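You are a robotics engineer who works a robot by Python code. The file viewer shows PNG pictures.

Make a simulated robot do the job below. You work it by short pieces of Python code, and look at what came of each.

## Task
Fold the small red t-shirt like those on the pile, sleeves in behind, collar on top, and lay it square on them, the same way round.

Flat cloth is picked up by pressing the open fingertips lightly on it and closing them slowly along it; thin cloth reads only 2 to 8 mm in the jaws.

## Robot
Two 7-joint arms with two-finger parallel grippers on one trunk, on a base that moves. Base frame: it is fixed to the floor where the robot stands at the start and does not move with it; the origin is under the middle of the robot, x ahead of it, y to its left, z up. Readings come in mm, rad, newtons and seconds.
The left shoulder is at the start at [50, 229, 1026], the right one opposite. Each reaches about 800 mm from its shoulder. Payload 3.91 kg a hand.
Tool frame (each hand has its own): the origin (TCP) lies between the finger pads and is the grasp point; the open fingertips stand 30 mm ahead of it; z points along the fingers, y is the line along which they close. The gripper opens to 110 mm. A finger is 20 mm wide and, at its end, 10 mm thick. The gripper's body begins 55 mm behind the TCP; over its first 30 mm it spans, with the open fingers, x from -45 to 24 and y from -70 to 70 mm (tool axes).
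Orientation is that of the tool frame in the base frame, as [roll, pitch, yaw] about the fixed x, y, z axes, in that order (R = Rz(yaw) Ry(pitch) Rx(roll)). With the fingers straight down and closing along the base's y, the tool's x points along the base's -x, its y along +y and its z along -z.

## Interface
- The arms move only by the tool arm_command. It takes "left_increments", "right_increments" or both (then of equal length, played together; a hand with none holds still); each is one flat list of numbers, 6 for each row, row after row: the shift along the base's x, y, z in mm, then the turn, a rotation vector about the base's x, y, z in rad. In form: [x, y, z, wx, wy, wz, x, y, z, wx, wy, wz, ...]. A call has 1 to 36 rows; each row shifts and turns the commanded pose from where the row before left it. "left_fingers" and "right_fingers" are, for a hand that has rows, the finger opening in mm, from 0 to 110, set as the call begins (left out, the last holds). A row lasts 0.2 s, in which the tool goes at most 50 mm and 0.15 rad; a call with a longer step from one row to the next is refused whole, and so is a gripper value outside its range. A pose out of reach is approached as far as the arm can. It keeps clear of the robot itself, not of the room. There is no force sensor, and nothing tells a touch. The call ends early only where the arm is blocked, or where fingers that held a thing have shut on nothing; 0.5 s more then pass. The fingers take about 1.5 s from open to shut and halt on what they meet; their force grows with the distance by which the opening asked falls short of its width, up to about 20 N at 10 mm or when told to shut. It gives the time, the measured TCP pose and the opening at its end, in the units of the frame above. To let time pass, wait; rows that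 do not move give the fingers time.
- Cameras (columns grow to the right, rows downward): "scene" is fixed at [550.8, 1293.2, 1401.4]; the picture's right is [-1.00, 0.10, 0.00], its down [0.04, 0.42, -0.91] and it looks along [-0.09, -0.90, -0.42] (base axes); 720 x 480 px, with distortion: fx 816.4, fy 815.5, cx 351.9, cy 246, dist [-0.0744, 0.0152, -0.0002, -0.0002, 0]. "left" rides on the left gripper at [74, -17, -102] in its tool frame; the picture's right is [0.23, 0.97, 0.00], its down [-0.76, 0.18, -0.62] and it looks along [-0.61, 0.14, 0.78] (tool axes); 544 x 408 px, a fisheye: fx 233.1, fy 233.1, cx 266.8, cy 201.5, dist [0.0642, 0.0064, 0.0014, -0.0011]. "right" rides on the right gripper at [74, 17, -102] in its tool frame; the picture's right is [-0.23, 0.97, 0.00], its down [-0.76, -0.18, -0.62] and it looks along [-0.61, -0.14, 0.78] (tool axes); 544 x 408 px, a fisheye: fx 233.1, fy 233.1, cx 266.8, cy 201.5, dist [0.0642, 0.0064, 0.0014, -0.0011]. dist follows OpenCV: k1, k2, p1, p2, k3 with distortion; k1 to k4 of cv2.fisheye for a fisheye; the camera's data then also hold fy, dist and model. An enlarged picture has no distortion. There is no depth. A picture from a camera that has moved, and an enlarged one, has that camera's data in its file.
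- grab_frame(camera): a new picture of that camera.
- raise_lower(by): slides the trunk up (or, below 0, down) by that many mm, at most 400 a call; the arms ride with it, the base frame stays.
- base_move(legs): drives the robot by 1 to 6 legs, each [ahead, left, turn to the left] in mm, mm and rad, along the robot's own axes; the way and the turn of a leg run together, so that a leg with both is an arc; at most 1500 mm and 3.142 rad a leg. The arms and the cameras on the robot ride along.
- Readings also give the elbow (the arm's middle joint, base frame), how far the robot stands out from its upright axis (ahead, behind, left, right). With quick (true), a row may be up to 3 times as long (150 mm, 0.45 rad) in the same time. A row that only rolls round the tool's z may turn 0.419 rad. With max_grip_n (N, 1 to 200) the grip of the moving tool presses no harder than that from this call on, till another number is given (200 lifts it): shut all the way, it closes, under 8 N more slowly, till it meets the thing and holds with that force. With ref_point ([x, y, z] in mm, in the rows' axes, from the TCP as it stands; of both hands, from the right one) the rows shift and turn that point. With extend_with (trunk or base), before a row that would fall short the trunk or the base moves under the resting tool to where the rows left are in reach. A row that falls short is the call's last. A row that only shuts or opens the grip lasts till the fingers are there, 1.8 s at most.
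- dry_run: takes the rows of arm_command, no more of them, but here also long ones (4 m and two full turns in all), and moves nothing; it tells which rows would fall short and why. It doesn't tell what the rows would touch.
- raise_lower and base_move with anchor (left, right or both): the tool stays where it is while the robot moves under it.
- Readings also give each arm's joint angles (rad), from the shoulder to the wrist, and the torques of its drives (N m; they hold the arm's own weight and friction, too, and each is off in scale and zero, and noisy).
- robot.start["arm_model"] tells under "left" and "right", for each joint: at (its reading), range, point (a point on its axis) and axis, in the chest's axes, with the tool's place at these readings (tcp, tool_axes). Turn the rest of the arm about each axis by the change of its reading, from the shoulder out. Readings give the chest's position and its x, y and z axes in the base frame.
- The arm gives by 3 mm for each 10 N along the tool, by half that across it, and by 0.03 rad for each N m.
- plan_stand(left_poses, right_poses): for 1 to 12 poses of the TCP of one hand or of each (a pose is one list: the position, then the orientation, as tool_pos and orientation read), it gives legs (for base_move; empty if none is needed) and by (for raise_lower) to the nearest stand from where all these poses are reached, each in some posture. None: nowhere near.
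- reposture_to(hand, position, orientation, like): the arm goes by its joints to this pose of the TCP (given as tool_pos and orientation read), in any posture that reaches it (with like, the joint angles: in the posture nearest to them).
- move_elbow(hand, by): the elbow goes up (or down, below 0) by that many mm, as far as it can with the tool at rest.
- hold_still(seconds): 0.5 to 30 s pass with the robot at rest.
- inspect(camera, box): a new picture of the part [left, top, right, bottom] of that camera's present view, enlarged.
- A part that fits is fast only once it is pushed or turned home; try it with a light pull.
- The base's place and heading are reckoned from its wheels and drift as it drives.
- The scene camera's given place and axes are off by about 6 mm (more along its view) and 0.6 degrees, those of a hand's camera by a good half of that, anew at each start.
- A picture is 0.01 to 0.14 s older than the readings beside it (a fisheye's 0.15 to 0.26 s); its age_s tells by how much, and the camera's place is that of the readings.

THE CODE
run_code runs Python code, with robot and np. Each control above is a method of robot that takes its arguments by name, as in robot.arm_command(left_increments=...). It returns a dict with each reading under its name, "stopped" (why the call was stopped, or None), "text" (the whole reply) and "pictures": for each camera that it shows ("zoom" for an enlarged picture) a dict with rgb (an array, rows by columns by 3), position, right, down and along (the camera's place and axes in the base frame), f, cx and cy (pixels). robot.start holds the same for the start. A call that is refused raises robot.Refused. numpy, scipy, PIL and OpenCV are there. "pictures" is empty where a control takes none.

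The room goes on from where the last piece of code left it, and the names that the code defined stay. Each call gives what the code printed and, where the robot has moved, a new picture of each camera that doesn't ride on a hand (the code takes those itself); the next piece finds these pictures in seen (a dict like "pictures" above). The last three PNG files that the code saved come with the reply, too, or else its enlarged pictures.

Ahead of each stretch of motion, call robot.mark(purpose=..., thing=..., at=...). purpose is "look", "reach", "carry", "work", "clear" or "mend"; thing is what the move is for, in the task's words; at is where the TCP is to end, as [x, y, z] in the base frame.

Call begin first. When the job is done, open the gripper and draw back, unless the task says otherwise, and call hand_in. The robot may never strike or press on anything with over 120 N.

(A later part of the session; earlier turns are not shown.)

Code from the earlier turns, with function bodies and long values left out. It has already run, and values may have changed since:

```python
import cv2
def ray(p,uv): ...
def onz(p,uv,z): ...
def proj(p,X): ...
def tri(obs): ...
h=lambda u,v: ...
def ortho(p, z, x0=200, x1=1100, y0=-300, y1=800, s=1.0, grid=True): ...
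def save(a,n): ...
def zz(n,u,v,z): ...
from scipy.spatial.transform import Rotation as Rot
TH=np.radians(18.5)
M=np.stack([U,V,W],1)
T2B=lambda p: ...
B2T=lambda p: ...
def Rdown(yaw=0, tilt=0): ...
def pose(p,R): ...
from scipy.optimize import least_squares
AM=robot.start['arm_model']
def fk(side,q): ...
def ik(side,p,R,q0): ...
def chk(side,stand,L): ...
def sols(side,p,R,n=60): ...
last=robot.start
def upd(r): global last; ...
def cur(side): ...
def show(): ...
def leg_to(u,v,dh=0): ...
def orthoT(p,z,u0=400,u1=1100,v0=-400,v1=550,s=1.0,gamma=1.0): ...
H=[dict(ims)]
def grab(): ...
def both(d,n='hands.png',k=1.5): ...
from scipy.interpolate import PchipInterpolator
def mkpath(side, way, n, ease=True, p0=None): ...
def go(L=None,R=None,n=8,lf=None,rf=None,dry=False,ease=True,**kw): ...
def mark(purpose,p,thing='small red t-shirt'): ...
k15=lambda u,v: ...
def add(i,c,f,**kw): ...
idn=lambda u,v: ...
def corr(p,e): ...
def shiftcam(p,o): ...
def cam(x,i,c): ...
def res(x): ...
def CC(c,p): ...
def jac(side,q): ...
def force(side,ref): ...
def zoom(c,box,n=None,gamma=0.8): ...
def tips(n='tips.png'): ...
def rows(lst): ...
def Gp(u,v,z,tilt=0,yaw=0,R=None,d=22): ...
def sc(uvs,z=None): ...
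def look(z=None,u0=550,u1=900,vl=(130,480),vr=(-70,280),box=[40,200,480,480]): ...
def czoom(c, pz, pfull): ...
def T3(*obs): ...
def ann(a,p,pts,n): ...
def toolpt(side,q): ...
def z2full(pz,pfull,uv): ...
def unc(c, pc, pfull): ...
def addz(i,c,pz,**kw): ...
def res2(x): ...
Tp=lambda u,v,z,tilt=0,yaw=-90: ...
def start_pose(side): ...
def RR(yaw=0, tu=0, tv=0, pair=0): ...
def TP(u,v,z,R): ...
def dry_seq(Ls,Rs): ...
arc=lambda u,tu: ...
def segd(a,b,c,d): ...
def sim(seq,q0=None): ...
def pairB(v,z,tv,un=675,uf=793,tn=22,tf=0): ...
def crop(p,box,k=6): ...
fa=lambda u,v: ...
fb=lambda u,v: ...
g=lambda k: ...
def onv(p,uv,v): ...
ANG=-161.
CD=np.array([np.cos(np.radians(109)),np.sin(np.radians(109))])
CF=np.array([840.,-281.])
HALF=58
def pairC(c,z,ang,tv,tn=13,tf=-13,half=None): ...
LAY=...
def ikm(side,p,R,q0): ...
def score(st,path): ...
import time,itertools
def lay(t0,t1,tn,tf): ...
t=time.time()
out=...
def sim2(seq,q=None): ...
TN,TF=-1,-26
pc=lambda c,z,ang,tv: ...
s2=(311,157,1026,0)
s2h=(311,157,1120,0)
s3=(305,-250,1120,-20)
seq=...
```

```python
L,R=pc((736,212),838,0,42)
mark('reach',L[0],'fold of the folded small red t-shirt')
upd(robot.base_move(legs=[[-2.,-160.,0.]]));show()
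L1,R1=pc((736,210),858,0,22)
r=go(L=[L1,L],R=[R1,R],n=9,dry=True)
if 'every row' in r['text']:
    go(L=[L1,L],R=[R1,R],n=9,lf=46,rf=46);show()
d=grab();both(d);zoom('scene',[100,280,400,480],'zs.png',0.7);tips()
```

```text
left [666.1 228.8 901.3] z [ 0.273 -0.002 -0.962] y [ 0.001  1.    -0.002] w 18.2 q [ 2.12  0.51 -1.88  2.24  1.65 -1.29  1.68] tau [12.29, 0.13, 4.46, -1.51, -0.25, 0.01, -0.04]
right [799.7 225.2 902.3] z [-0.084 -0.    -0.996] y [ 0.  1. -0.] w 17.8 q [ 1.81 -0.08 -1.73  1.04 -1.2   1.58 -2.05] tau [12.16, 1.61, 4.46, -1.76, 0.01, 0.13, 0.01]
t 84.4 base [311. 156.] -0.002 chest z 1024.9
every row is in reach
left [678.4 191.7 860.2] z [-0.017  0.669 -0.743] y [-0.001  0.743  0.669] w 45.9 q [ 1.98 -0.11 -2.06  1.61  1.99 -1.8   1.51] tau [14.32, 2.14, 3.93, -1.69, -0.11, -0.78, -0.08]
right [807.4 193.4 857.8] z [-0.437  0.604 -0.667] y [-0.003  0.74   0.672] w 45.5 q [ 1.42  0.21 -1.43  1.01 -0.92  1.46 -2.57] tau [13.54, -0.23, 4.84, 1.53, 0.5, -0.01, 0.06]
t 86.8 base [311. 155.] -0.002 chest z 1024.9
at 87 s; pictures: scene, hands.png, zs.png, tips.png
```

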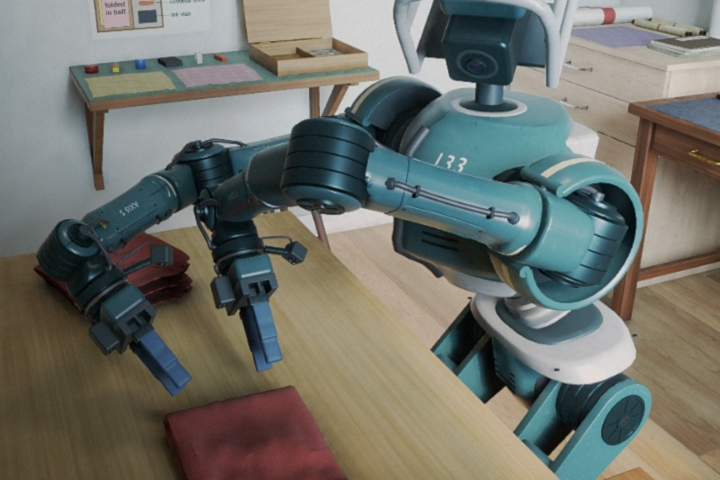

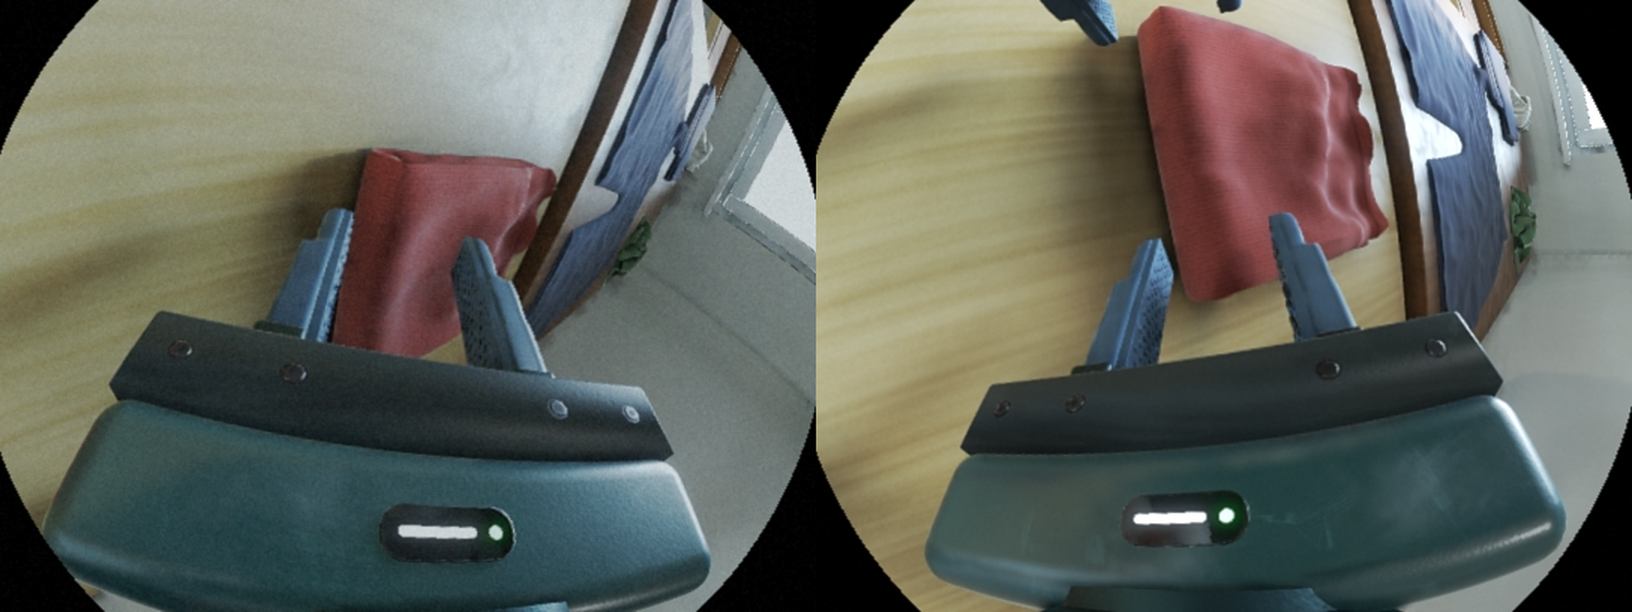

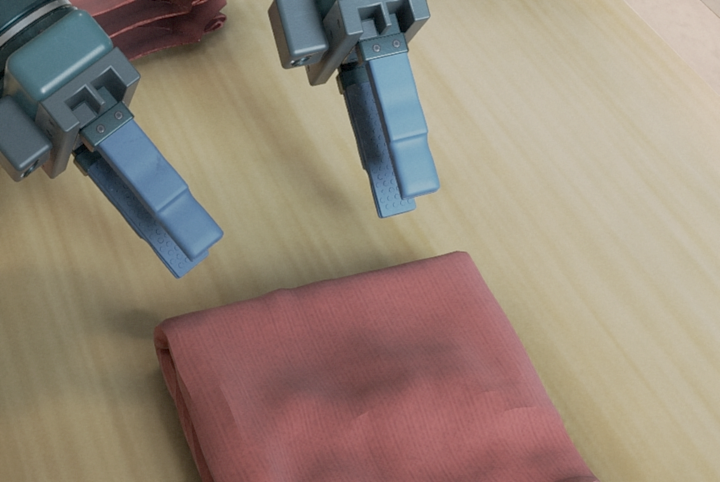

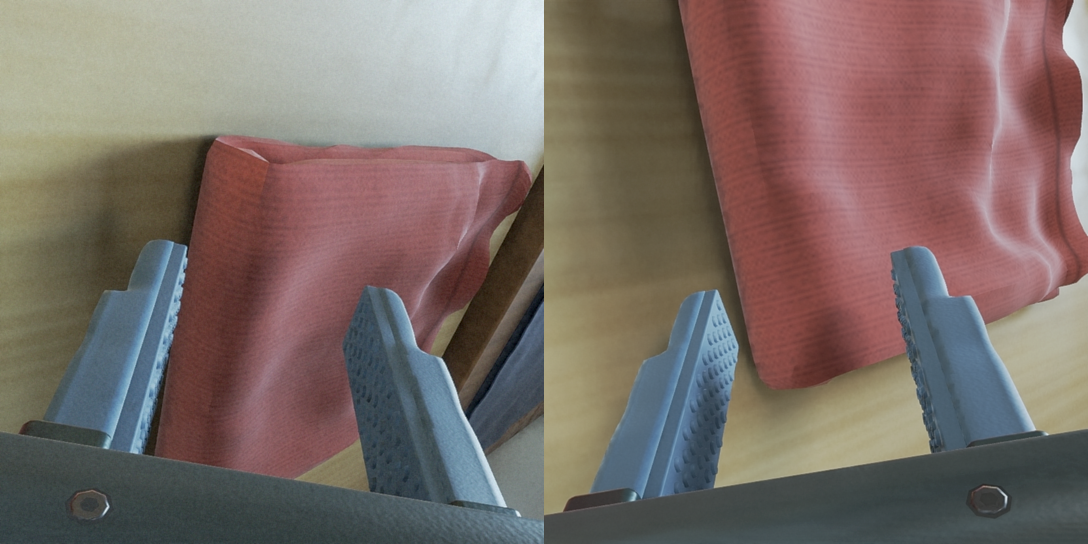

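```python
d=H[-1];dp=H[-2]
aL,pL=zoom('left',[170,70,370,250]);aR,pR=zoom('right',[170,70,370,250]);aS,pS=zoom('scene',[100,280,400,480])
pL=czoom('left',pL,d['left']);pR=czoom('right',pR,d['right']);pS=czoom('scene',pS,d['scene'])
print('near top',T3((pL,(268,162)),(CC('right',d['right']),k15(1161,7))),T3((pL,(268,162)),(pS,(466,252))))
print('near low',T3((pL,(218,138)),(CC('right',d['right']),k15(1139,30))))
print('sil L',[B2T(onz(pL,[(205,170),(180,310)],z)).round(0).tolist() for z in(788,795)])
print('sil R',[B2T(onz(pR,[(178,210),(215,375)],z)).round(0).tolist() for z in(788,795)])
print('prev sil R',[B2T(onz(CC('right',dp['right']),[k15(920,70),k15(1010,280)],z)).round(0).tolist() for z in(803,810)])
print('scene corners',[B2T(onz(pS,[(466,252),(158,322)],z)).round(0).tolist() for z in(803,810)])
zoom('right',[180,0,300,110],'z1.png',0.7);
```

```text
near top (array([652., 231., 804.]), [2.3, 2.3]) (array([651., 227., 811.]), [1.2, 1.2])
near low (array([653., 229., 781.]), [3.5, 3.5])
sil L [[[661.0, 224.0, 788.0], [712.0, 224.0, 788.0]], [[658.0, 219.0, 795.0], [707.0, 218.0, 795.0]]]
sil R [[[762.0, 218.0, 788.0], [820.0, 218.0, 788.0]], [[763.0, 214.0, 795.0], [819.0, 214.0, 795.0]]]
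prev sil R [[[657.0, 219.0, 803.0], [821.0, 217.0, 803.0]], [[660.0, 225.0, 810.0], [818.0, 223.0, 810.0]]]
scene corners [[[648.0, 216.0, 803.0], [814.0, 209.0, 803.0]], [[652.0, 226.0, 810.0], [815.0, 219.0, 810.0]]]
at 87 s; pictures: z1.png
```

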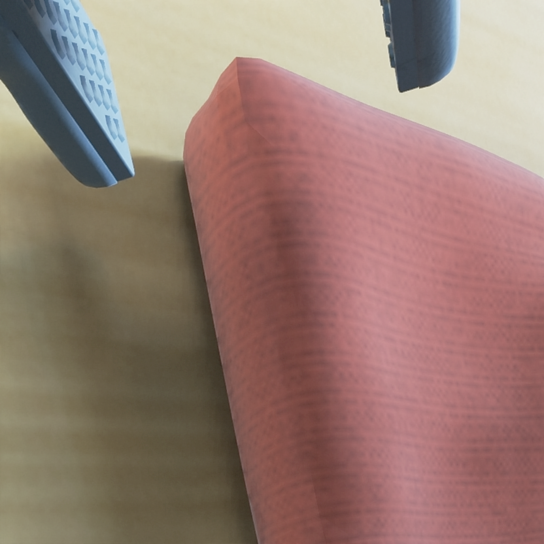

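```python
def pz_(c,zl,zr,ang,tv):
    return pc(c,zl,ang,tv)[0],pc(c,zr,ang,tv)[1]
W1=pz_((735.5,222),812,815,0,46);W2=pz_((735.5,231),806.5,809.5,0,47);W3=pz_((735.5,247),806,809,0,47)
r=go(L=[W1[0],W2[0],W3[0]],R=[W1[1],W2[1],W3[1]],n=7,dry=True)
if 'every row' in r['text']:
    mark('reach',W3[0][0],'fold of the folded small red t-shirt');ref=last
    go(L=[W1[0],W2[0],W3[0]],R=[W1[1],W2[1],W3[1]],n=7);show();print(W3[0][0],W3[1][0],force('left',ref),force('right',ref))
zoom('right',[170,0,330,130],'z1.png',0.7);zoom('scene',[100,330,340,480],'zs.png',0.7);tips()
```

```text
every row is in reach
left [678.  223.3 827.9] z [-0.016  0.727 -0.686] y [-0.003  0.686  0.727] w 45.9 q [ 1.92 -0.1  -2.14  1.66  1.93 -1.78  1.54] tau [13.9, 2.07, 2.5, -0.77, -0.03, -0.89, 0.01]
right [805.8 227.2 828.1] z [-0.439  0.654 -0.616] y [-0.002  0.684  0.729] w 45.5 q [ 1.35  0.12 -1.41  0.92 -0.92  1.4  -2.66] tau [13.1, -0.73, 4.51, 1.79, 0.47, -0.12, 0.05]
t 88.6 base [311. 155.] -0.002 chest z 1024.9
[678.02357219 225.06273061 826.45683465] [806.6511344  227.27990942 827.38928197] [ 1.5 -3.3  1.4] [ 0.4 -1.   0.9]
at 89 s; pictures: scene, z1.png, zs.png, tips.png
```

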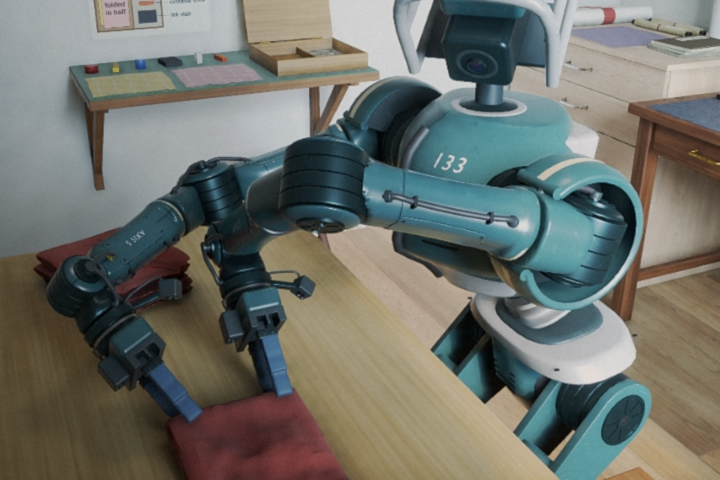

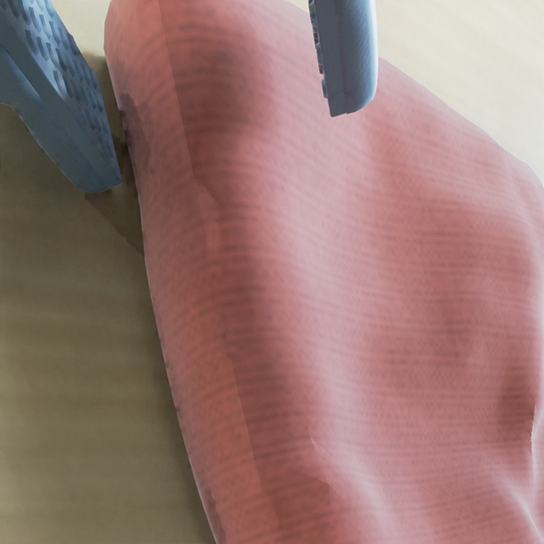

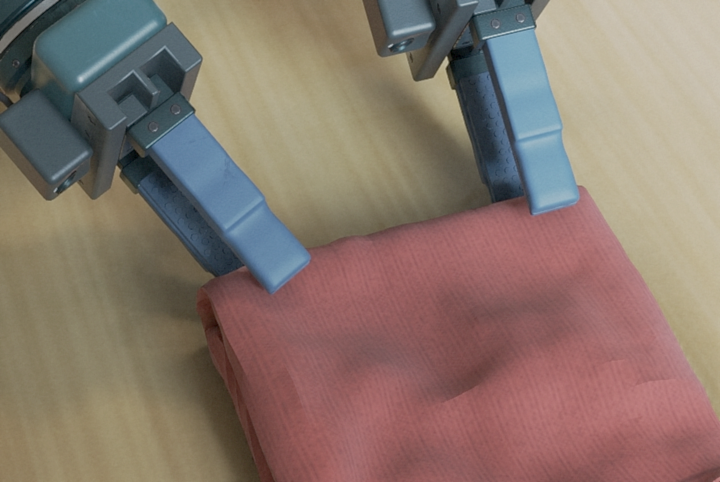

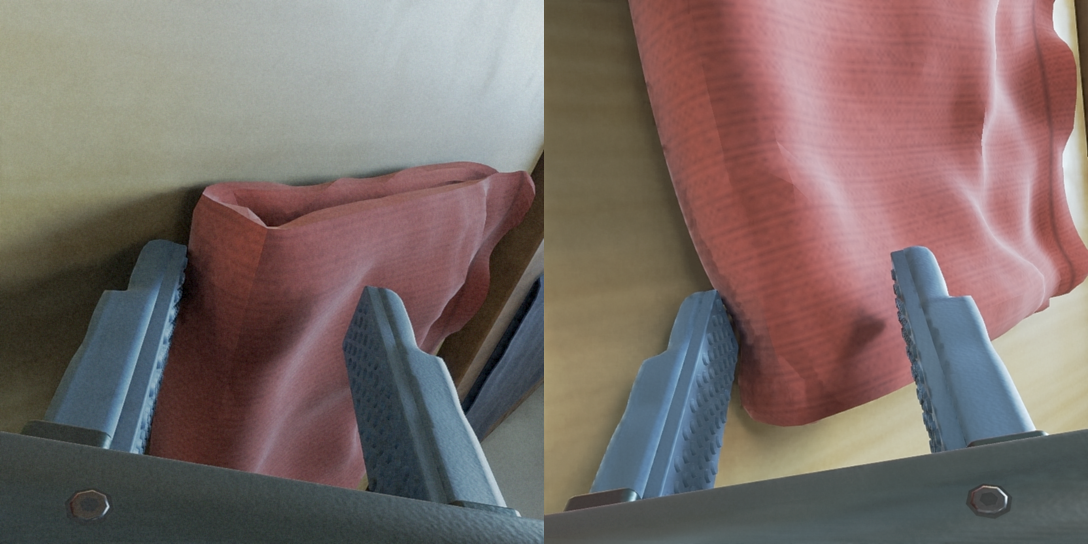

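```python
mark('work',W3[0][0],'fold of the folded small red t-shirt')
rw=rows([[0,0,-1.0]]*6+[[0,0,0]])
upd(robot.arm_command(left_increments=rw,right_increments=rw,left_fingers=0,right_fingers=0,max_grip_n=7));print(last['left_width'],last['right_width'])
rw=rows([[0,0,0]])
upd(robot.arm_command(left_increments=rw,right_increments=rw,left_fingers=0,right_fingers=0,max_grip_n=200));show()
zoom('right',[170,0,330,130],'z1.png',0.7);zoom('scene',[100,330,340,480],'zs.png',0.7);tips()
```

```text
19.1 20.5
left [677.8 224.5 820.5] z [-0.017  0.731 -0.682] y [-0.002  0.682  0.732] w 8.2 q [ 1.91 -0.1  -2.15  1.65  1.92 -1.78  1.55] tau [14.79, 0.9, 3.82, -1.39, 0.08, -0.82, -0.07]
right [806.4 227.6 821.7] z [-0.441  0.654 -0.615] y [-0.003  0.684  0.73 ] w 7.9 q [ 1.34  0.12 -1.41  0.91 -0.93  1.4  -2.67] tau [12.88, -0.68, 4.56, 1.61, 0.46, -0.05, -0.02]
t 91.5 base [311. 155.] -0.002 chest z 1024.9
at 92 s; pictures: scene, z1.png, zs.png, tips.png
```

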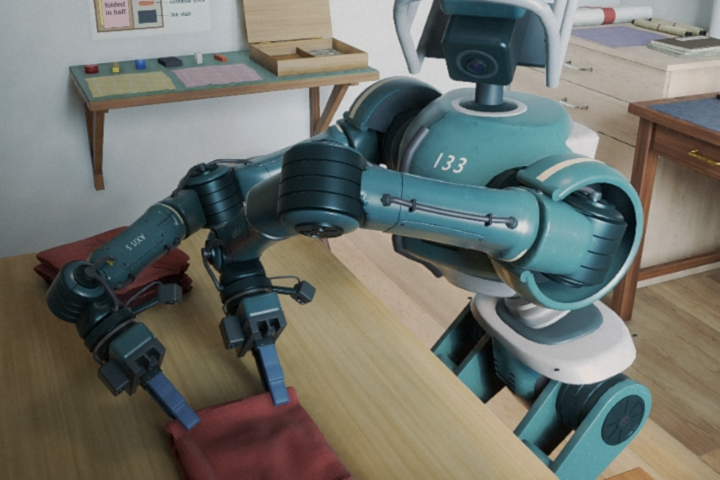

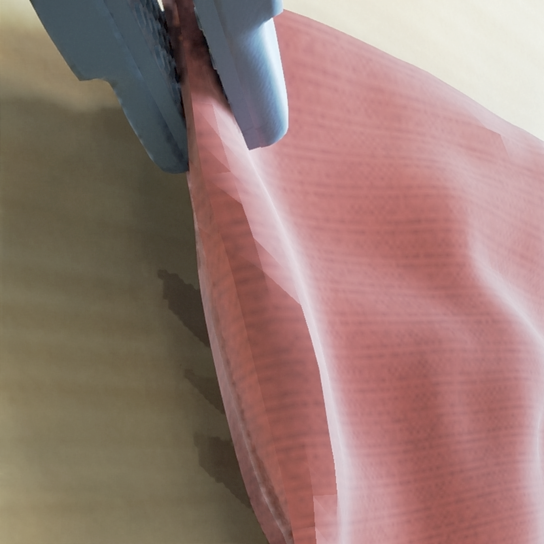

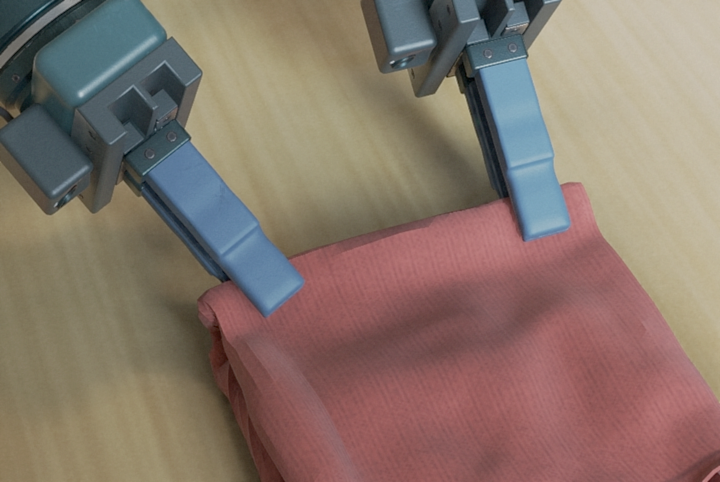

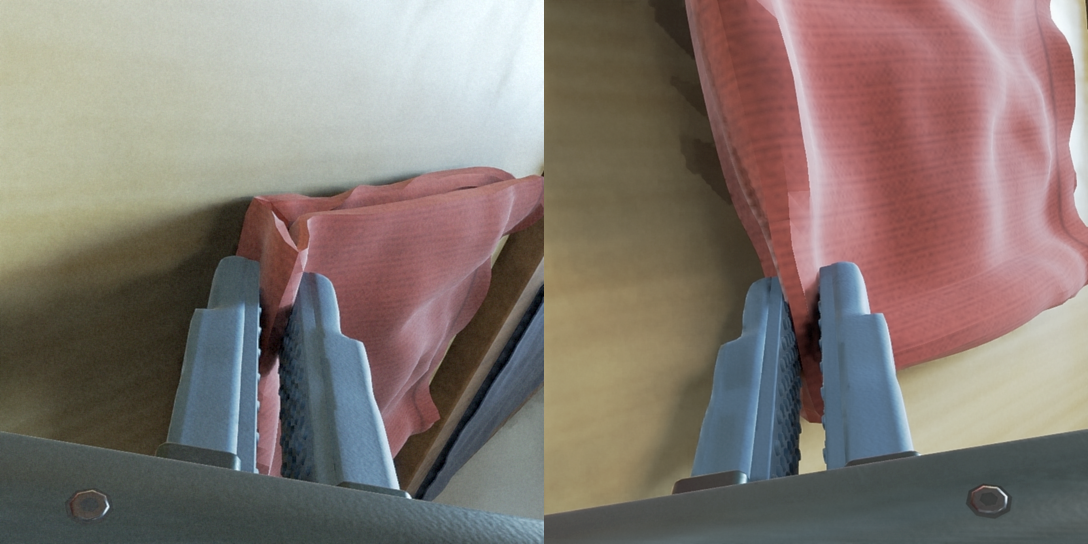

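```python
W1=pc((732,250),855,0,33);W2=pc((712,260),915,0,14)
r=go(L=[W1[0],W2[0]],R=[W1[1],W2[1]],n=9,dry=True)
if 'every row' in r['text']:
    mark('carry',W2[0][0]+[0,0,95],'folded small red t-shirt')
    go(L=[W1[0],W2[0]],R=[W1[1],W2[1]],n=9);show()
    if min(last['left_width'],last['right_width'])>3:
        upd(robot.raise_lower(by=95));show()
d=grab();both(d);zoom('scene',[80,170,400,480],'zs.png',0.7);
```

```text
every row is in reach
left [654.8 252.9 943.8] z [-0.019  0.244 -0.97 ] y [0.004 0.97  0.244] w 7.6 q [ 2.16  0.44 -1.84  2.01  2.05 -1.61  1.44] tau [13.71, -0.05, 4.69, -1.85, 0.09, -0.41, 0.04]
right [783.1 252.9 941. ] z [-0.44   0.22  -0.871] y [0.008 0.97  0.241] w 7.6 q [ 1.72 -0.17 -1.53  0.69 -0.98  1.79 -2.23] tau [13.0, 1.78, 4.02, 0.17, 0.33, 0.13, 0.03]
t 95.3 base [311. 155.] -0.002 chest z 1024.4
left [ 655.2  253.4 1037.4] z [-0.021  0.245 -0.969] y [0.003 0.97  0.245] w 7.6 q [ 2.17  0.44 -1.85  2.01  2.05 -1.6   1.44] tau [13.73, 0.34, 4.89, -2.19, 0.09, -0.38, -0.09]
right [ 782.9  253.3 1034.8] z [-0.44   0.22  -0.871] y [0.006 0.97  0.241] w 7.6 q [ 1.73 -0.17 -1.57  0.7  -0.94  1.78 -2.24] tau [12.96, 1.56, 4.04, -0.77, 0.36, 0.17, 0.05]
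t 97.1 base [311. 155.] -0.002 chest z 1120.7
at 98 s; pictures: scene, hands.png, zs.png
```

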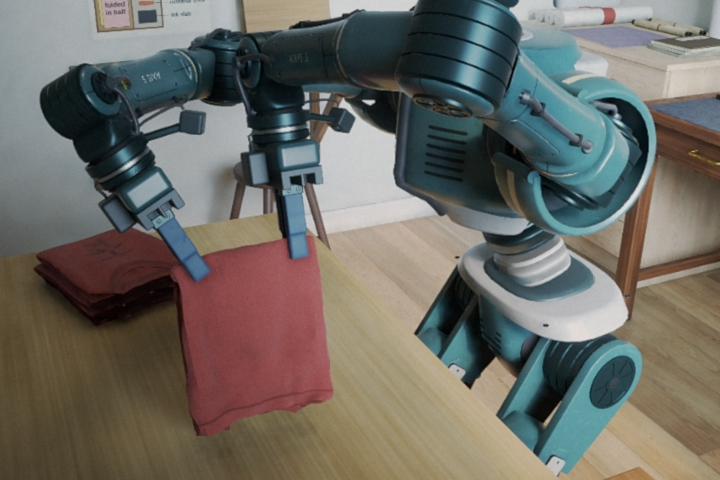

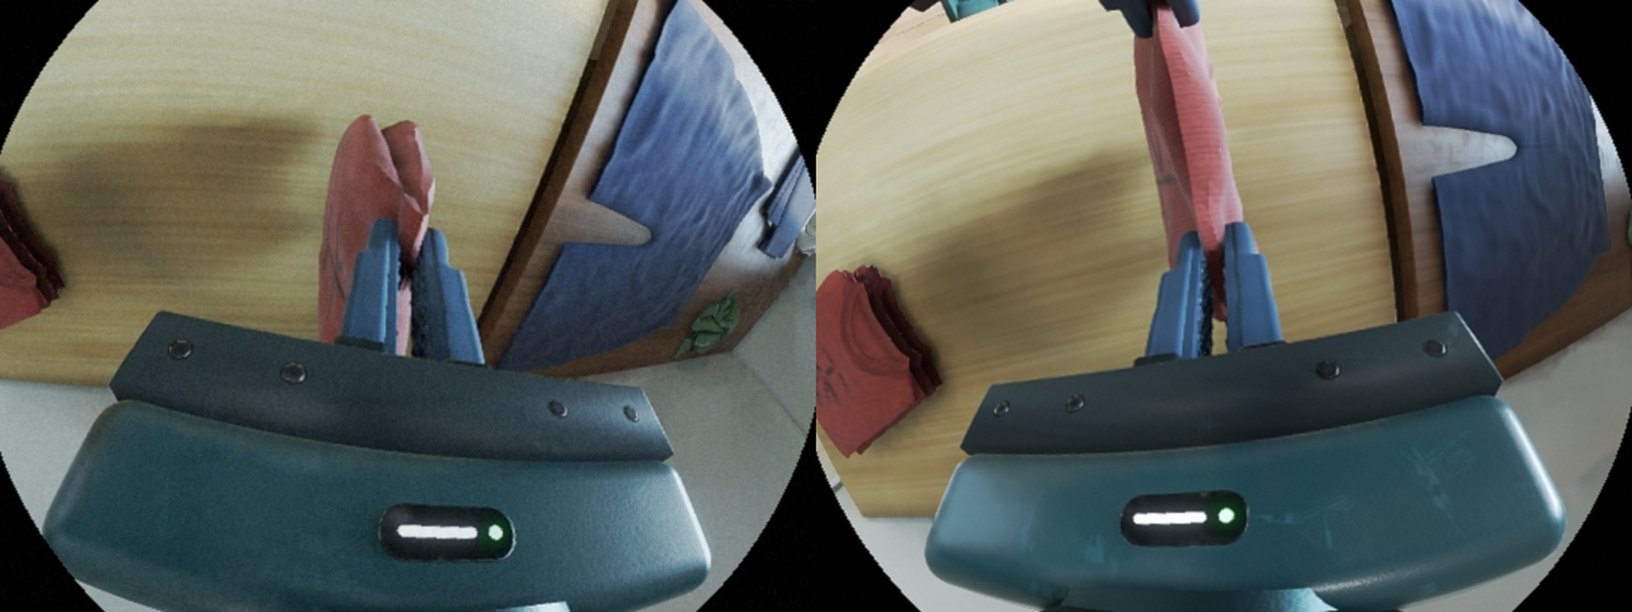

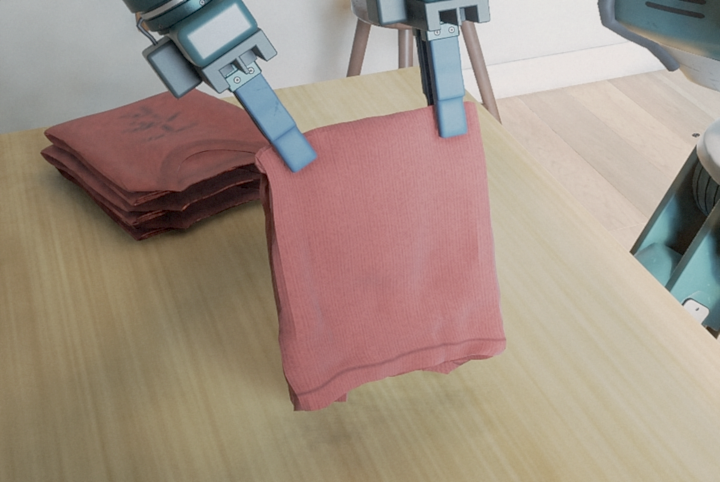

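```python
aS,pS=zoom('scene',[80,170,400,480]);pS=czoom('scene',pS,H[-1]['scene'])
print([onv(pS,uv,v) for uv,v in(((345,402),252),((446,374),252),((310,410),270),((505,350),270),((256,155),255),((475,102),255))])
def pairgo(keys,n,dry=False,ease=0.55,**kw):
    K=np.array(keys,float)
    dl=np.sqrt((np.diff(K[:,:3],axis=0)**2).sum(1)+(np.diff(K[:,3:5],axis=0)**2).sum(1)*(np.pi/180*250)**2)+1e-6
    s=np.r_[0,np.cumsum(dl)];s/=s[-1];t=np.linspace(0,1,n+1);t=np.clip((1-ease)*t+ease*t*t*(3-2*t),0,1)
    Q=PchipInterpolator(s,K)(t);a={}
    for i,side in enumerate(('left','right')):
        ws=[pc(k[:2],k[2],k[3],k[4])[i] for k in Q];out=[]
        for w0,w1 in zip(ws[:-1],ws[1:]): out+=list(T2B(w1[0]-w0[0]))+list(Rot.from_matrix(w1[1]@w0[1].T).as_rotvec())
        a[side+'_increments']=[float(x) for x in out]
    if dry: r=robot.dry_run(**a);print(r['text']);return 'every row' in r['text']
    return upd(robot.arm_command(**a,**kw))
rel=Rot.from_rotvec([0,0,np.radians(20)]).apply([*(CF+CD*212-[305,-250]),0])[:2];cE=rel+[311,155];print(cE)
keys=[(712,260,1009,0,14),(688,283,1018,-30,2),(673,328,1030,-65,-6),(675,390,1044,-100,-13),(cE[0],cE[1],1058,-141,-23)]
if pairgo(keys,27,dry=True):
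    mark('carry',pc(cE,1058,-141,-23)[0][0],'folded small red t-shirt')
    pairgo(keys,27);show()
d=grab();both(d)
```

```text
[array([746., 252., 788.]), array([661., 252., 789.]), array([778., 270., 803.]), array([616., 270., 811.]), array([ 795.,  255., 1017.]), array([ 631.,  255., 1027.])]
[690.92225366 473.60524926]
every row is in reach
left [ 742.8  500.7 1086.5] z [-0.236  0.314 -0.92 ] y [ 0.576 -0.717 -0.393] w 7.3 q [ 2.25  0.86 -2.09  1.61  1.87 -1.97 -1.85] tau [14.66, -2.63, 5.03, -1.87, -0.54, -0.3, -0.03]
right [ 642.9  420.6 1083.8] z [ 0.118  0.548 -0.828] y [ 0.573 -0.719 -0.394] w 6.9 q [ 2.38 -0.3  -1.91  1.44 -0.72  0.63  0.88] tau [7.06, 7.53, 3.65, -4.44, 0.1, -0.16, 0.01]
t 103.7 base [311. 155.] -0.002 chest z 1120.9
at 104 s; pictures: scene, hands.png
```

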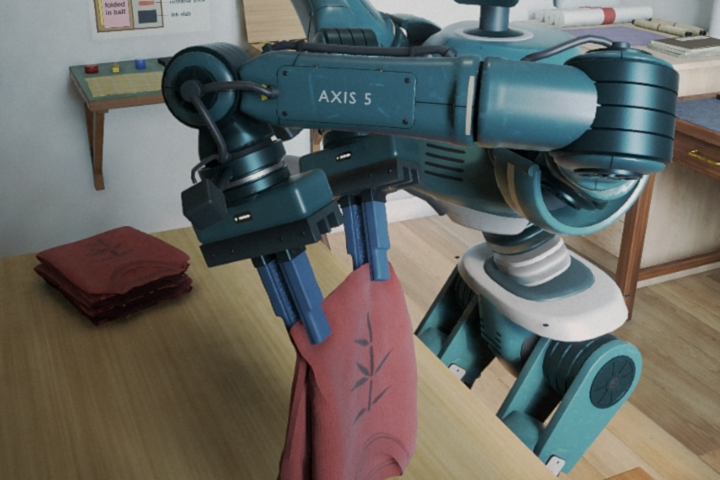

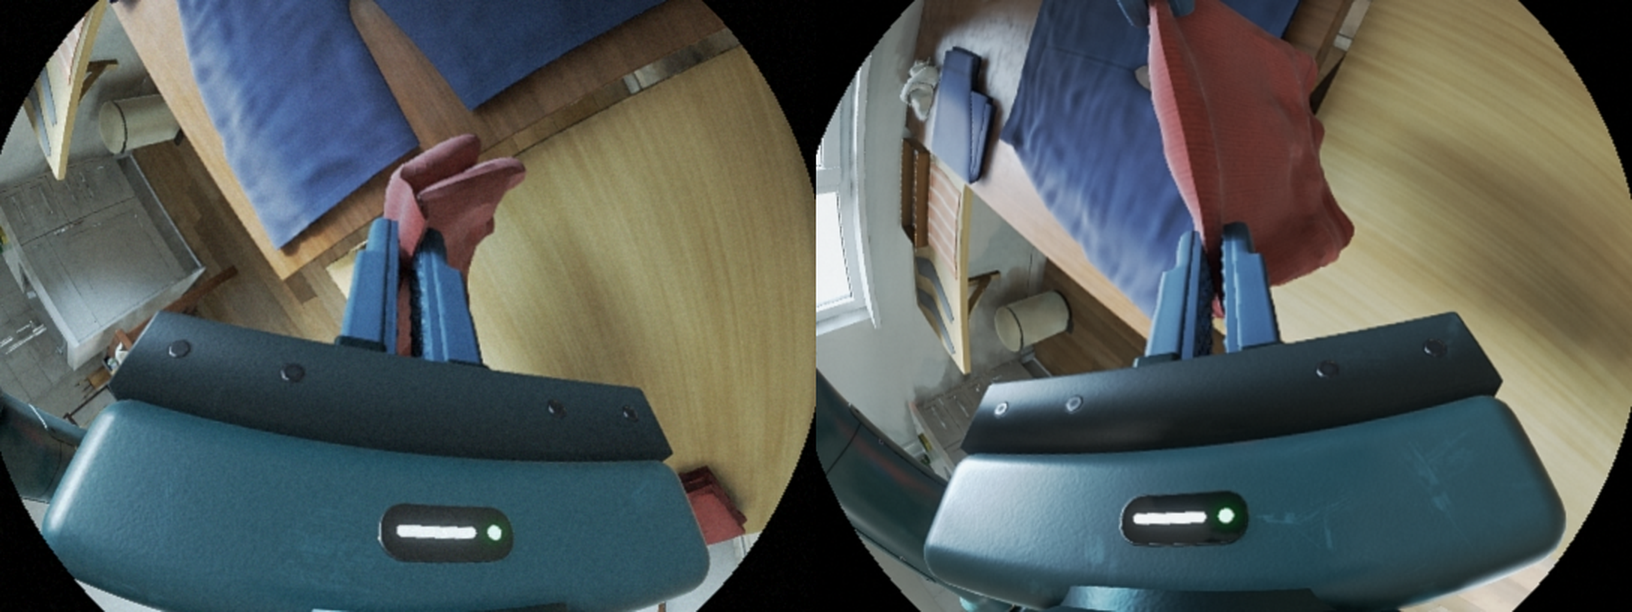

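```python
def leg_between(a,b):
    t=np.array(b[:2],float)-a[:2];th=np.radians(b[2]-a[2]);an=-(np.radians(a[2])+th/2)
    dd=np.array([[np.cos(an),-np.sin(an)],[np.sin(an),np.cos(an)]])@t/np.sinc(th/2/np.pi)
    return [float(dd[0]),float(dd[1]),float(th)]
b=last['robot x, y, heading'];b0=np.r_[B2T([b[0],b[1],0])[:2],np.degrees(b[2]-TH)]
mid=np.array([294,-60,0.]);end=np.array([304,-246,-20.])
legs=[leg_between(b0,mid),leg_between(mid,end)];print(legs)
mark('carry',pc(CF+CD*215,1058,ANG,-23)[0][0],'folded small red t-shirt')
upd(robot.base_move(legs=legs));show()
def Tc():
    l=B2T(toolpt('left',[0,0,30]));r=B2T(toolpt('right',[0,0,30]));c=(l+r)/2
    print('T',l.round(0),r.round(0),'s',((c[:2]-CF)@CD).round(1),'lat',((c[:2]-CF)@[CD[1],-CD[0]]).round(1),'z',c[2].round(1),'ang',np.degrees(np.arctan2(*(r-l)[[1,0]])).round(1));return c
Tc()
d=grab();both(d);zoom('scene',[10,60,310,350],'zs.png',0.7);
```

```text
[[-17.078385277165136, -215.3734683625125, 0.001885911618950964], [42.36137814317695, -182.36219619113865, -0.3490658503988659]]
STOPPED stopped in leg 2: the robot was blocked (the scanner: something stands in the base's way); the commanded pose is now the measured one
left [ 773.6  171.3 1086.2] z [-0.196  0.34  -0.92 ] y [ 0.49  -0.779 -0.392] w 7.3 q [ 2.25  0.86 -2.09  1.61  1.87 -1.97 -1.85] tau [14.21, -2.58, 4.96, -1.9, -0.41, -0.39, -0.1]
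right [ 666.   103.6 1083.2] z [ 0.181  0.53  -0.828] y [ 0.485 -0.781 -0.394] w 6.9 q [ 2.23 -0.26 -1.78  1.43 -1.01  0.75  1.03] tau [7.63, 6.0, 4.55, -3.72, 0.02, -0.3, 0.03]
t 111.0 base [ 302. -120.] -0.125 chest z 1119.5
T [ 768.  181. 1059.] [ 671.  120. 1058.] s 447.2 lat 26.6 z 1058.5 ang -147.3
at 111 s; pictures: scene, hands.png, zs.png
```

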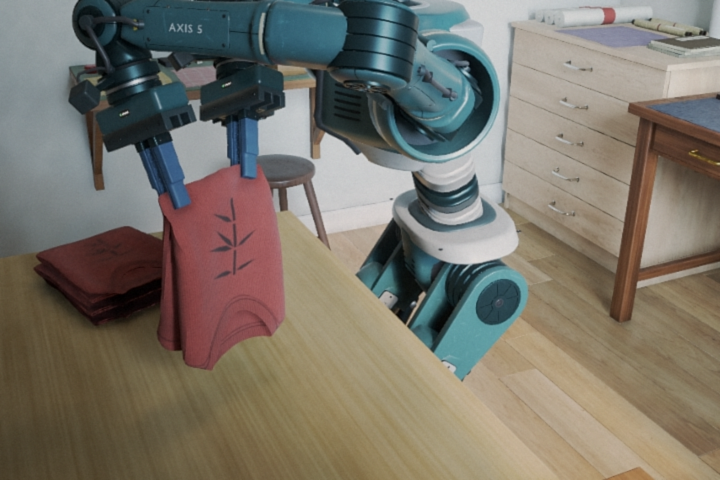

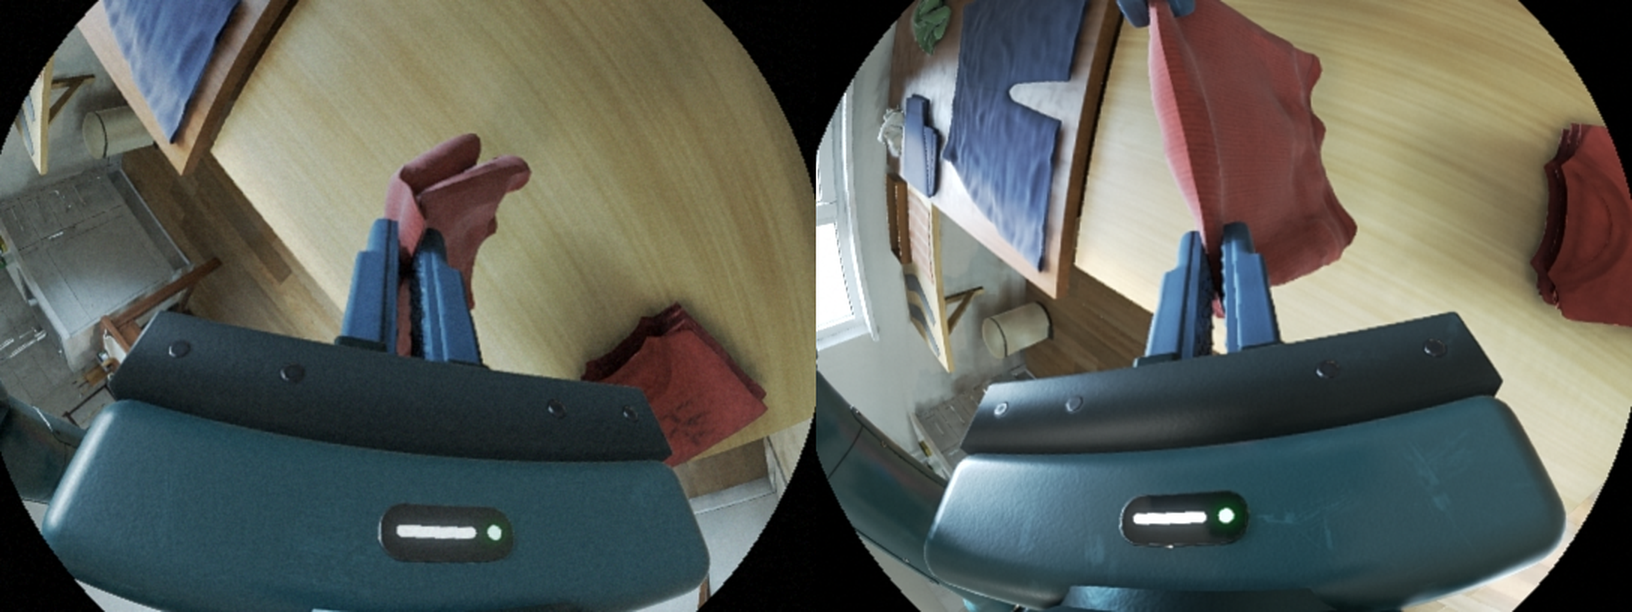

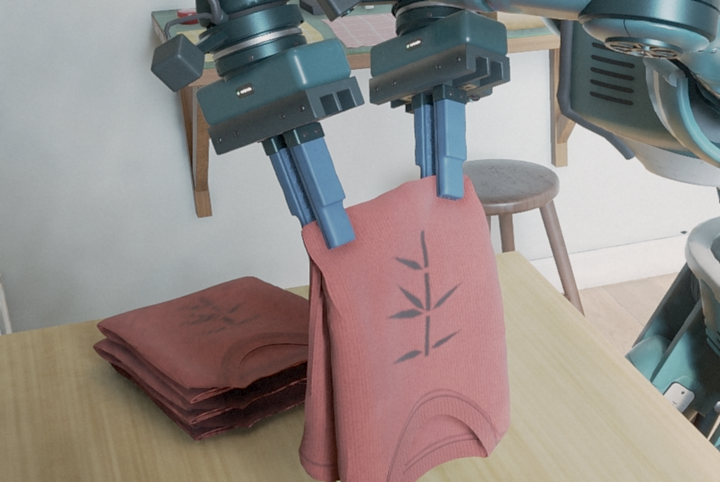

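```python
def lay2(t0,t1): return [pc(CF+CD*208,1052,ANG,t0),pc(CF+CD*12,858,ANG,t1)]
for cfg in [(-23,-38),(-23,-32),(-23,-26)]:
    out=[]
    for v0,hd,cz in itertools.product((-190,-230,-270,-310,-350,-390),(0,-7,-14,-21,-28),(1120,)):
        u0=310+105*(1-np.cos(np.radians(hd)))-130*np.sin(np.radians(-hd))
        out.append((float(round(score((u0,v0,cz,hd),lay2(*cfg)),2)),round(u0),v0,hd,cz))
    print(cfg,sorted(out)[::-1][:7])
```

```text
(-23, -38) [(-0.05, 310, -390, 0, 1120), (-0.06, 295, -350, -7, 1120), (-0.06, 282, -310, -14, 1120), (-0.07, 270, -270, -21, 1120), (-0.07, 261, -230, -28, 1120), (-0.15, 295, -390, -7, 1120), (-0.16, 310, -350, 0, 1120)]
(-23, -32) [(0.1, 310, -390, 0, 1120), (0.09, 295, -350, -7, 1120), (0.08, 282, -310, -14, 1120), (0.06, 270, -270, -21, 1120), (0.03, 261, -230, -28, 1120), (-0.06, 310, -350, 0, 1120), (-0.07, 295, -310, -7, 1120)]
(-23, -26) [(0.11, 310, -350, 0, 1120), (0.1, 310, -390, 0, 1120), (0.09, 295, -310, -7, 1120), (0.09, 295, -350, -7, 1120), (0.08, 282, -270, -14, 1120), (0.08, 282, -310, -14, 1120), (0.06, 270, -230, -21, 1120)]
at 111 s; pictures: none, as the robot has not moved
```

```python
d=H[-1]
aS,pS=zoom('scene',[130,280,310,400],'z1.png',0.7);pS=czoom('scene',pS,d['scene'])
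c=B2T((toolpt('left',[0,0,30])+toolpt('right',[0,0,30]))/2);nrm=np.array([np.cos(np.radians(122.7)),np.sin(np.radians(122.7)),0])
def onplane(p,uv,c,nrm,off):
    dd=B2T(ray(p,uv)[0]);o=B2T(p['position']);return (o+dd*((c-o)@nrm+off)/(dd@nrm)).round(0)
for off in(0,15,30): print(off,[onplane(CC('scene',d['scene']),uv,c,nrm,off) for uv in((210,370),(272,336),(186,364),(160,345))])
print('hem corner',T3((CC('left',d['left']),k15(530,172)),(CC('right',d['right']),k15(1320,65)),(CC('scene',d['scene']),(163,348))))
```

```text
0 [array([743., 166., 822.]), array([635.,  96., 809.]), array([777., 187., 853.]), array([809., 208., 900.])]
15 [array([748., 186., 836.]), array([643., 119., 823.]), array([781., 208., 866.]), array([812., 228., 912.])]
30 [array([752., 207., 850.]), array([650., 141., 837.]), array([785., 228., 879.]), array([815., 247., 924.])]
hem corner (array([802., 161., 871.]), [5.7, 5.8, 5.0])
at 111 s; pictures: z1.png
```

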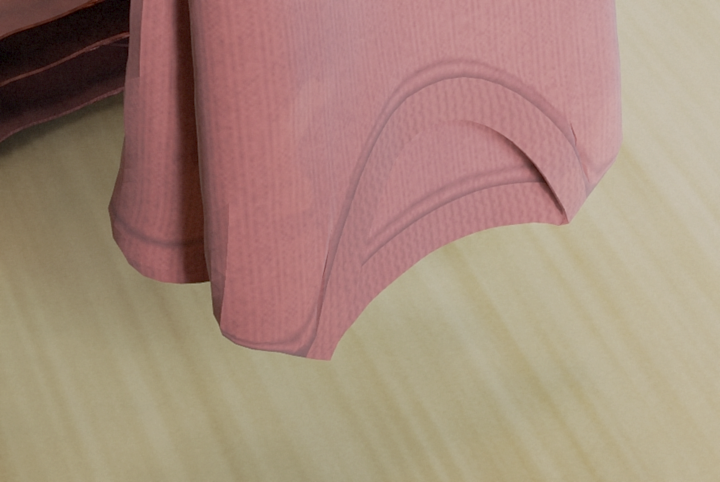

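```python
b=last['robot x, y, heading'];b0=np.r_[B2T([b[0],b[1],0])[:2],np.degrees(b[2]-TH)]
lg=leg_between(b0,np.array([293,-348,b0[2]]));print(lg)
mark('carry',pc(CF+CD*222,1058,ANG,-23)[0][0],'folded small red t-shirt')
upd(robot.base_move(legs=[lg]));show();c=Tc()
d=grab();both(d);zoom('scene',[10,60,310,350],'zs.png',0.7)
save(np.hstack([orthoT(CC('left',d['left']),837,620,1000,-350,0,2),orthoT(CC('right',d['right']),837,620,1000,-350,0,2)]),'o.png')
```

```text
[19.426987171221437, -226.90102932095704, 0.0]
left [ 766.8  -56.1 1086.5] z [-0.195  0.341 -0.92 ] y [ 0.488 -0.78  -0.393] w 7.3 q [ 2.25  0.86 -2.09  1.61  1.87 -1.97 -1.85] tau [14.17, -2.82, 4.95, -1.87, -0.42, -0.4, -0.07]
right [ 659.  -123.4 1083.4] z [ 0.183  0.53  -0.828] y [ 0.483 -0.782 -0.394] w 6.9 q [ 2.23 -0.26 -1.78  1.43 -1.01  0.75  1.03] tau [8.08, 6.21, 4.49, -3.5, -0.02, -0.31, 0.06]
t 113.9 base [ 300. -346.] -0.121 chest z 1119.6
T [ 761.  -46. 1059.] [ 664. -107. 1059.] s 234.6 lat -53.8 z 1058.7 ang -147.4
at 115 s; pictures: scene, hands.png, zs.png, o.png
```

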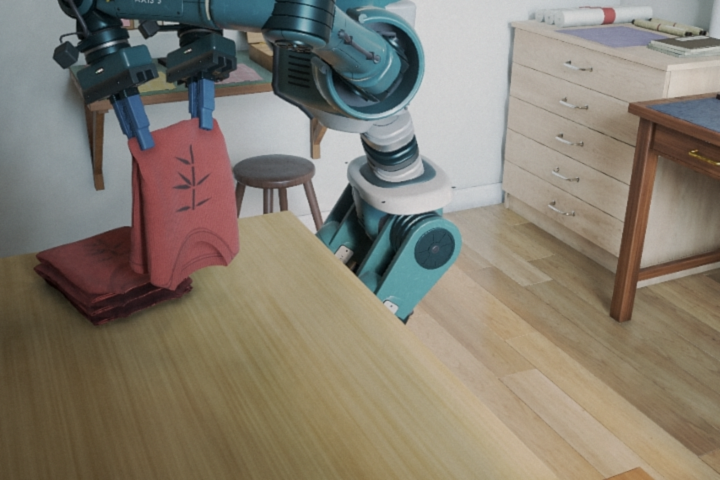

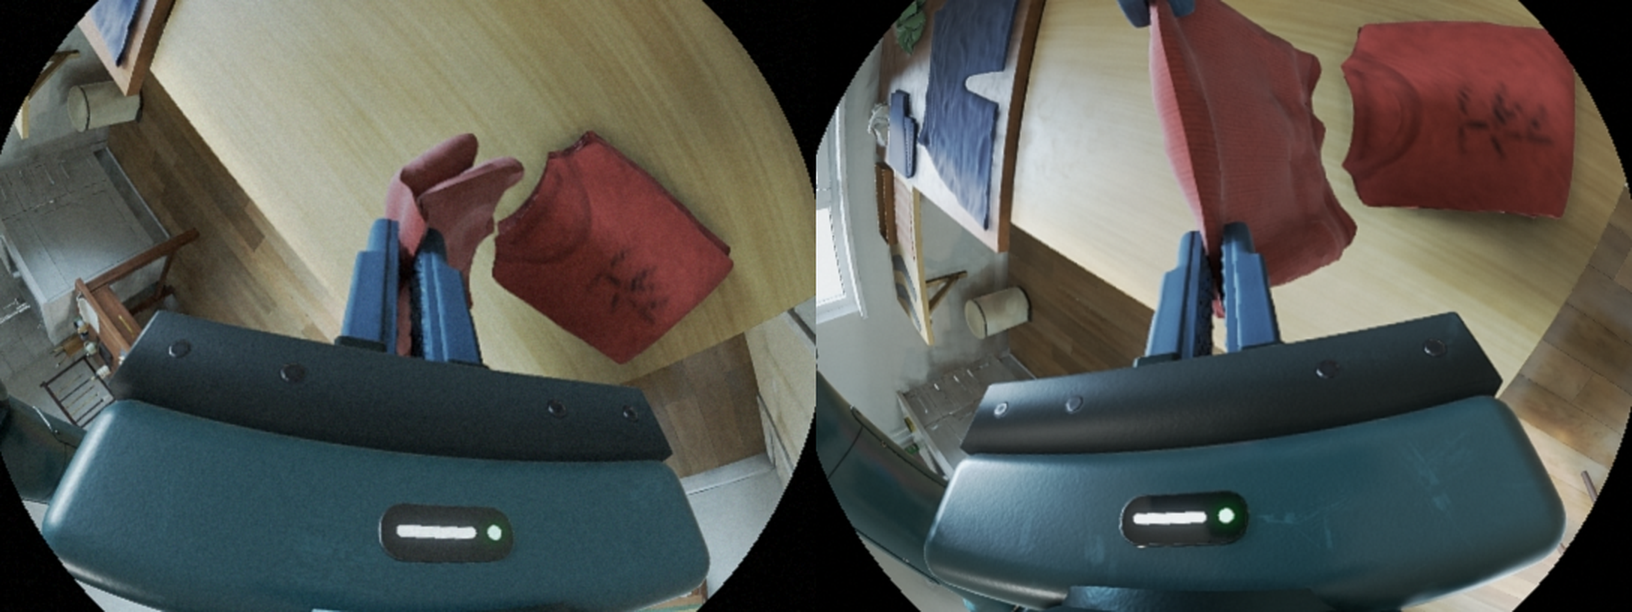

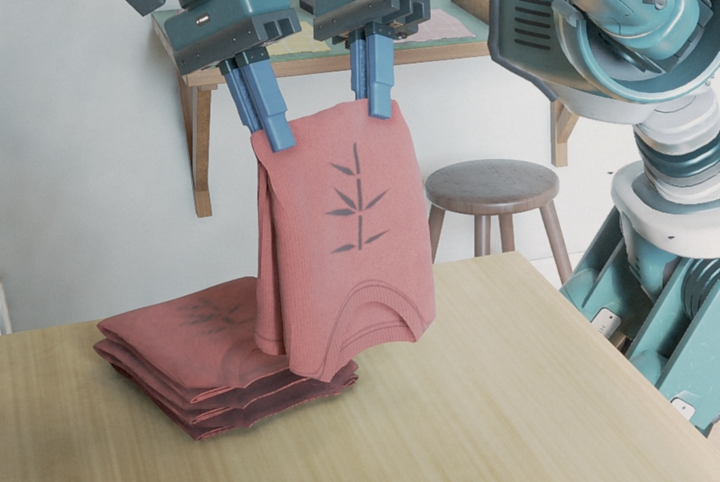

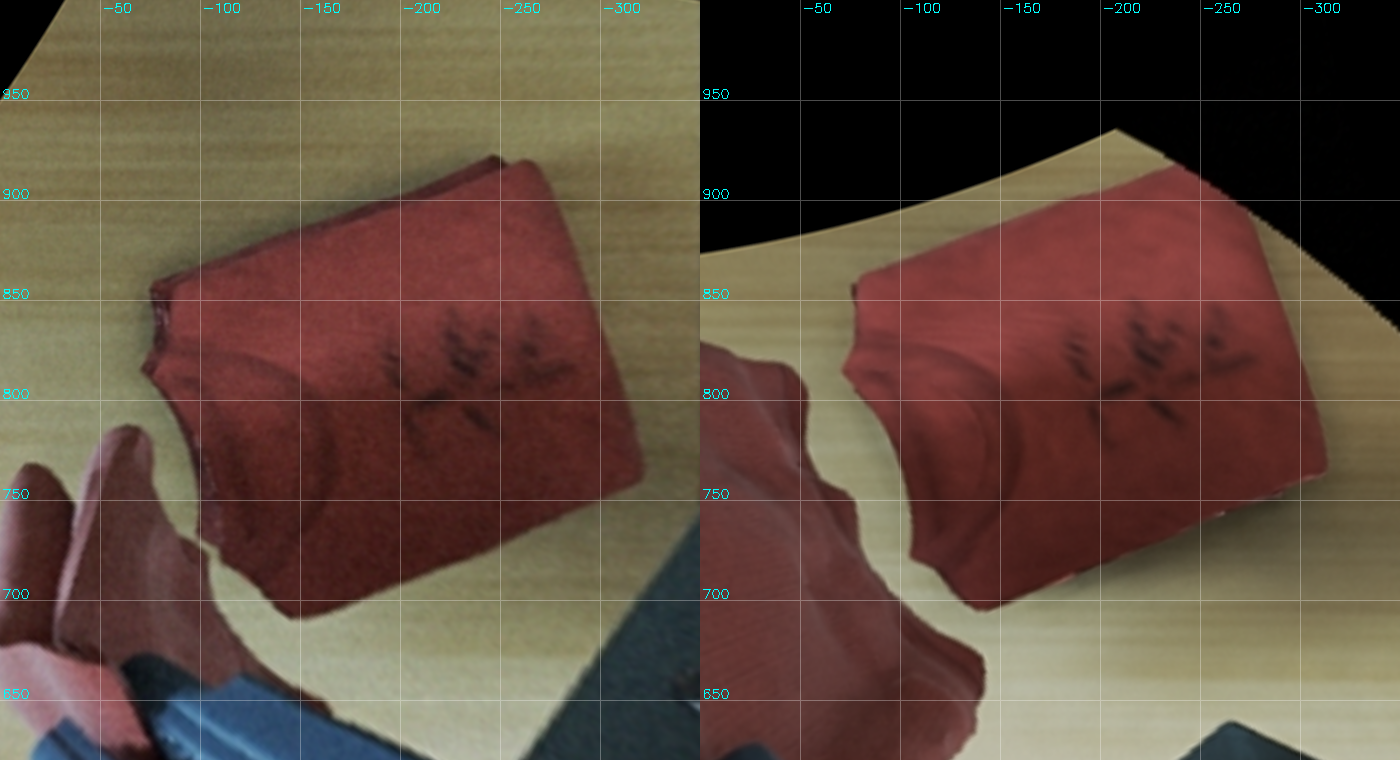

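```python
CF=np.array([840.,-291.]);ANG=-160.5;CD=np.array([np.cos(np.radians(109.5)),np.sin(np.radians(109.5))]);CL=np.array([CD[1],-CD[0]])
K=lambda s,z,tv,lat=0,ang=None:(*(CF+CD*s+CL*lat),z,ANG if ang is None else ang,tv)
k0=(c[0],c[1],c[2],-147.6,-23)
keys=[k0,K(221,1057,-23,-12,-157),K(212,1046,-23)]
full=keys+[K(175,1000,-26),K(100,925,-29),K(14,862,-32)]
pairgo(full,30,dry=True)
if pairgo(keys,6,dry=True):
    mark('carry',pc(keys[-1][:2],1046,ANG,-23)[0][0],'folded small red t-shirt')
    pairgo(keys,6);show();c=Tc()
def orthoP(p,z,s=2):
    # pile axes: up = toward the collar, right = far side
    ss=np.arange(300,-60,-1/s);ll=np.arange(-160,160,1/s);Sg,Lg=np.meshgrid(ss,ll,indexing='ij')
    P=T2B(np.c_[CF+Sg.reshape(-1,1)*CD+Lg.reshape(-1,1)*CL,np.full(Sg.size,z)])
    uv=proj(p,P).reshape(Sg.shape+(2,)).astype(np.float32);im=cv2.remap(p['rgb'],uv[...,0],uv[...,1],cv2.INTER_CUBIC);im=(255*(im/255.)**0.75).astype(np.uint8)
    f=lambda a,l:(int((l+160)*s),int((300-a)*s))
    cv2.polylines(im,[np.array([f(0,-85),f(0,85),f(190,87),f(215,50),f(215,-50),f(190,-87)])],True,(255,255,0),1);cv2.line(im,f(-60,0),f(300,0),(0,255,255),1)
    return im
def lookP(z=850,box=[10,120,290,350]):
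    d=grab();both(d);zoom('scene',box,'zs.png',0.7);save(np.hstack([orthoP(CC('left',d['left']),z),orthoP(CC('right',d['right']),z)]),'o.png');return d
d=lookP(842)
```

```text
every row is in reach
every row is in reach
left [ 826.9  -83.7 1073.5] z [-0.111  0.377 -0.92 ] y [ 0.301 -0.869 -0.393] w 7.3 q [ 2.13  0.7  -2.04  1.4   1.78 -1.9  -2.12] tau [15.83, -1.84, 5.05, -2.04, -0.44, -0.16, -0.15]
right [ 706.9 -124.5 1070.8] z [ 0.296  0.478 -0.827] y [ 0.296 -0.869 -0.396] w 6.9 q [ 2.25 -0.32 -1.88  1.32 -1.02  0.74  1.2 ] tau [8.28, 6.99, 4.02, -3.81, -0.08, -0.39, 0.06]
t 116.8 base [ 300. -347.] -0.121 chest z 1119.6
T [ 824.  -72. 1046.] [ 716. -110. 1046.] s 211.7 lat 0.4 z 1045.9 ang -160.7
at 117 s; pictures: scene, hands.png, zs.png, o.png
```

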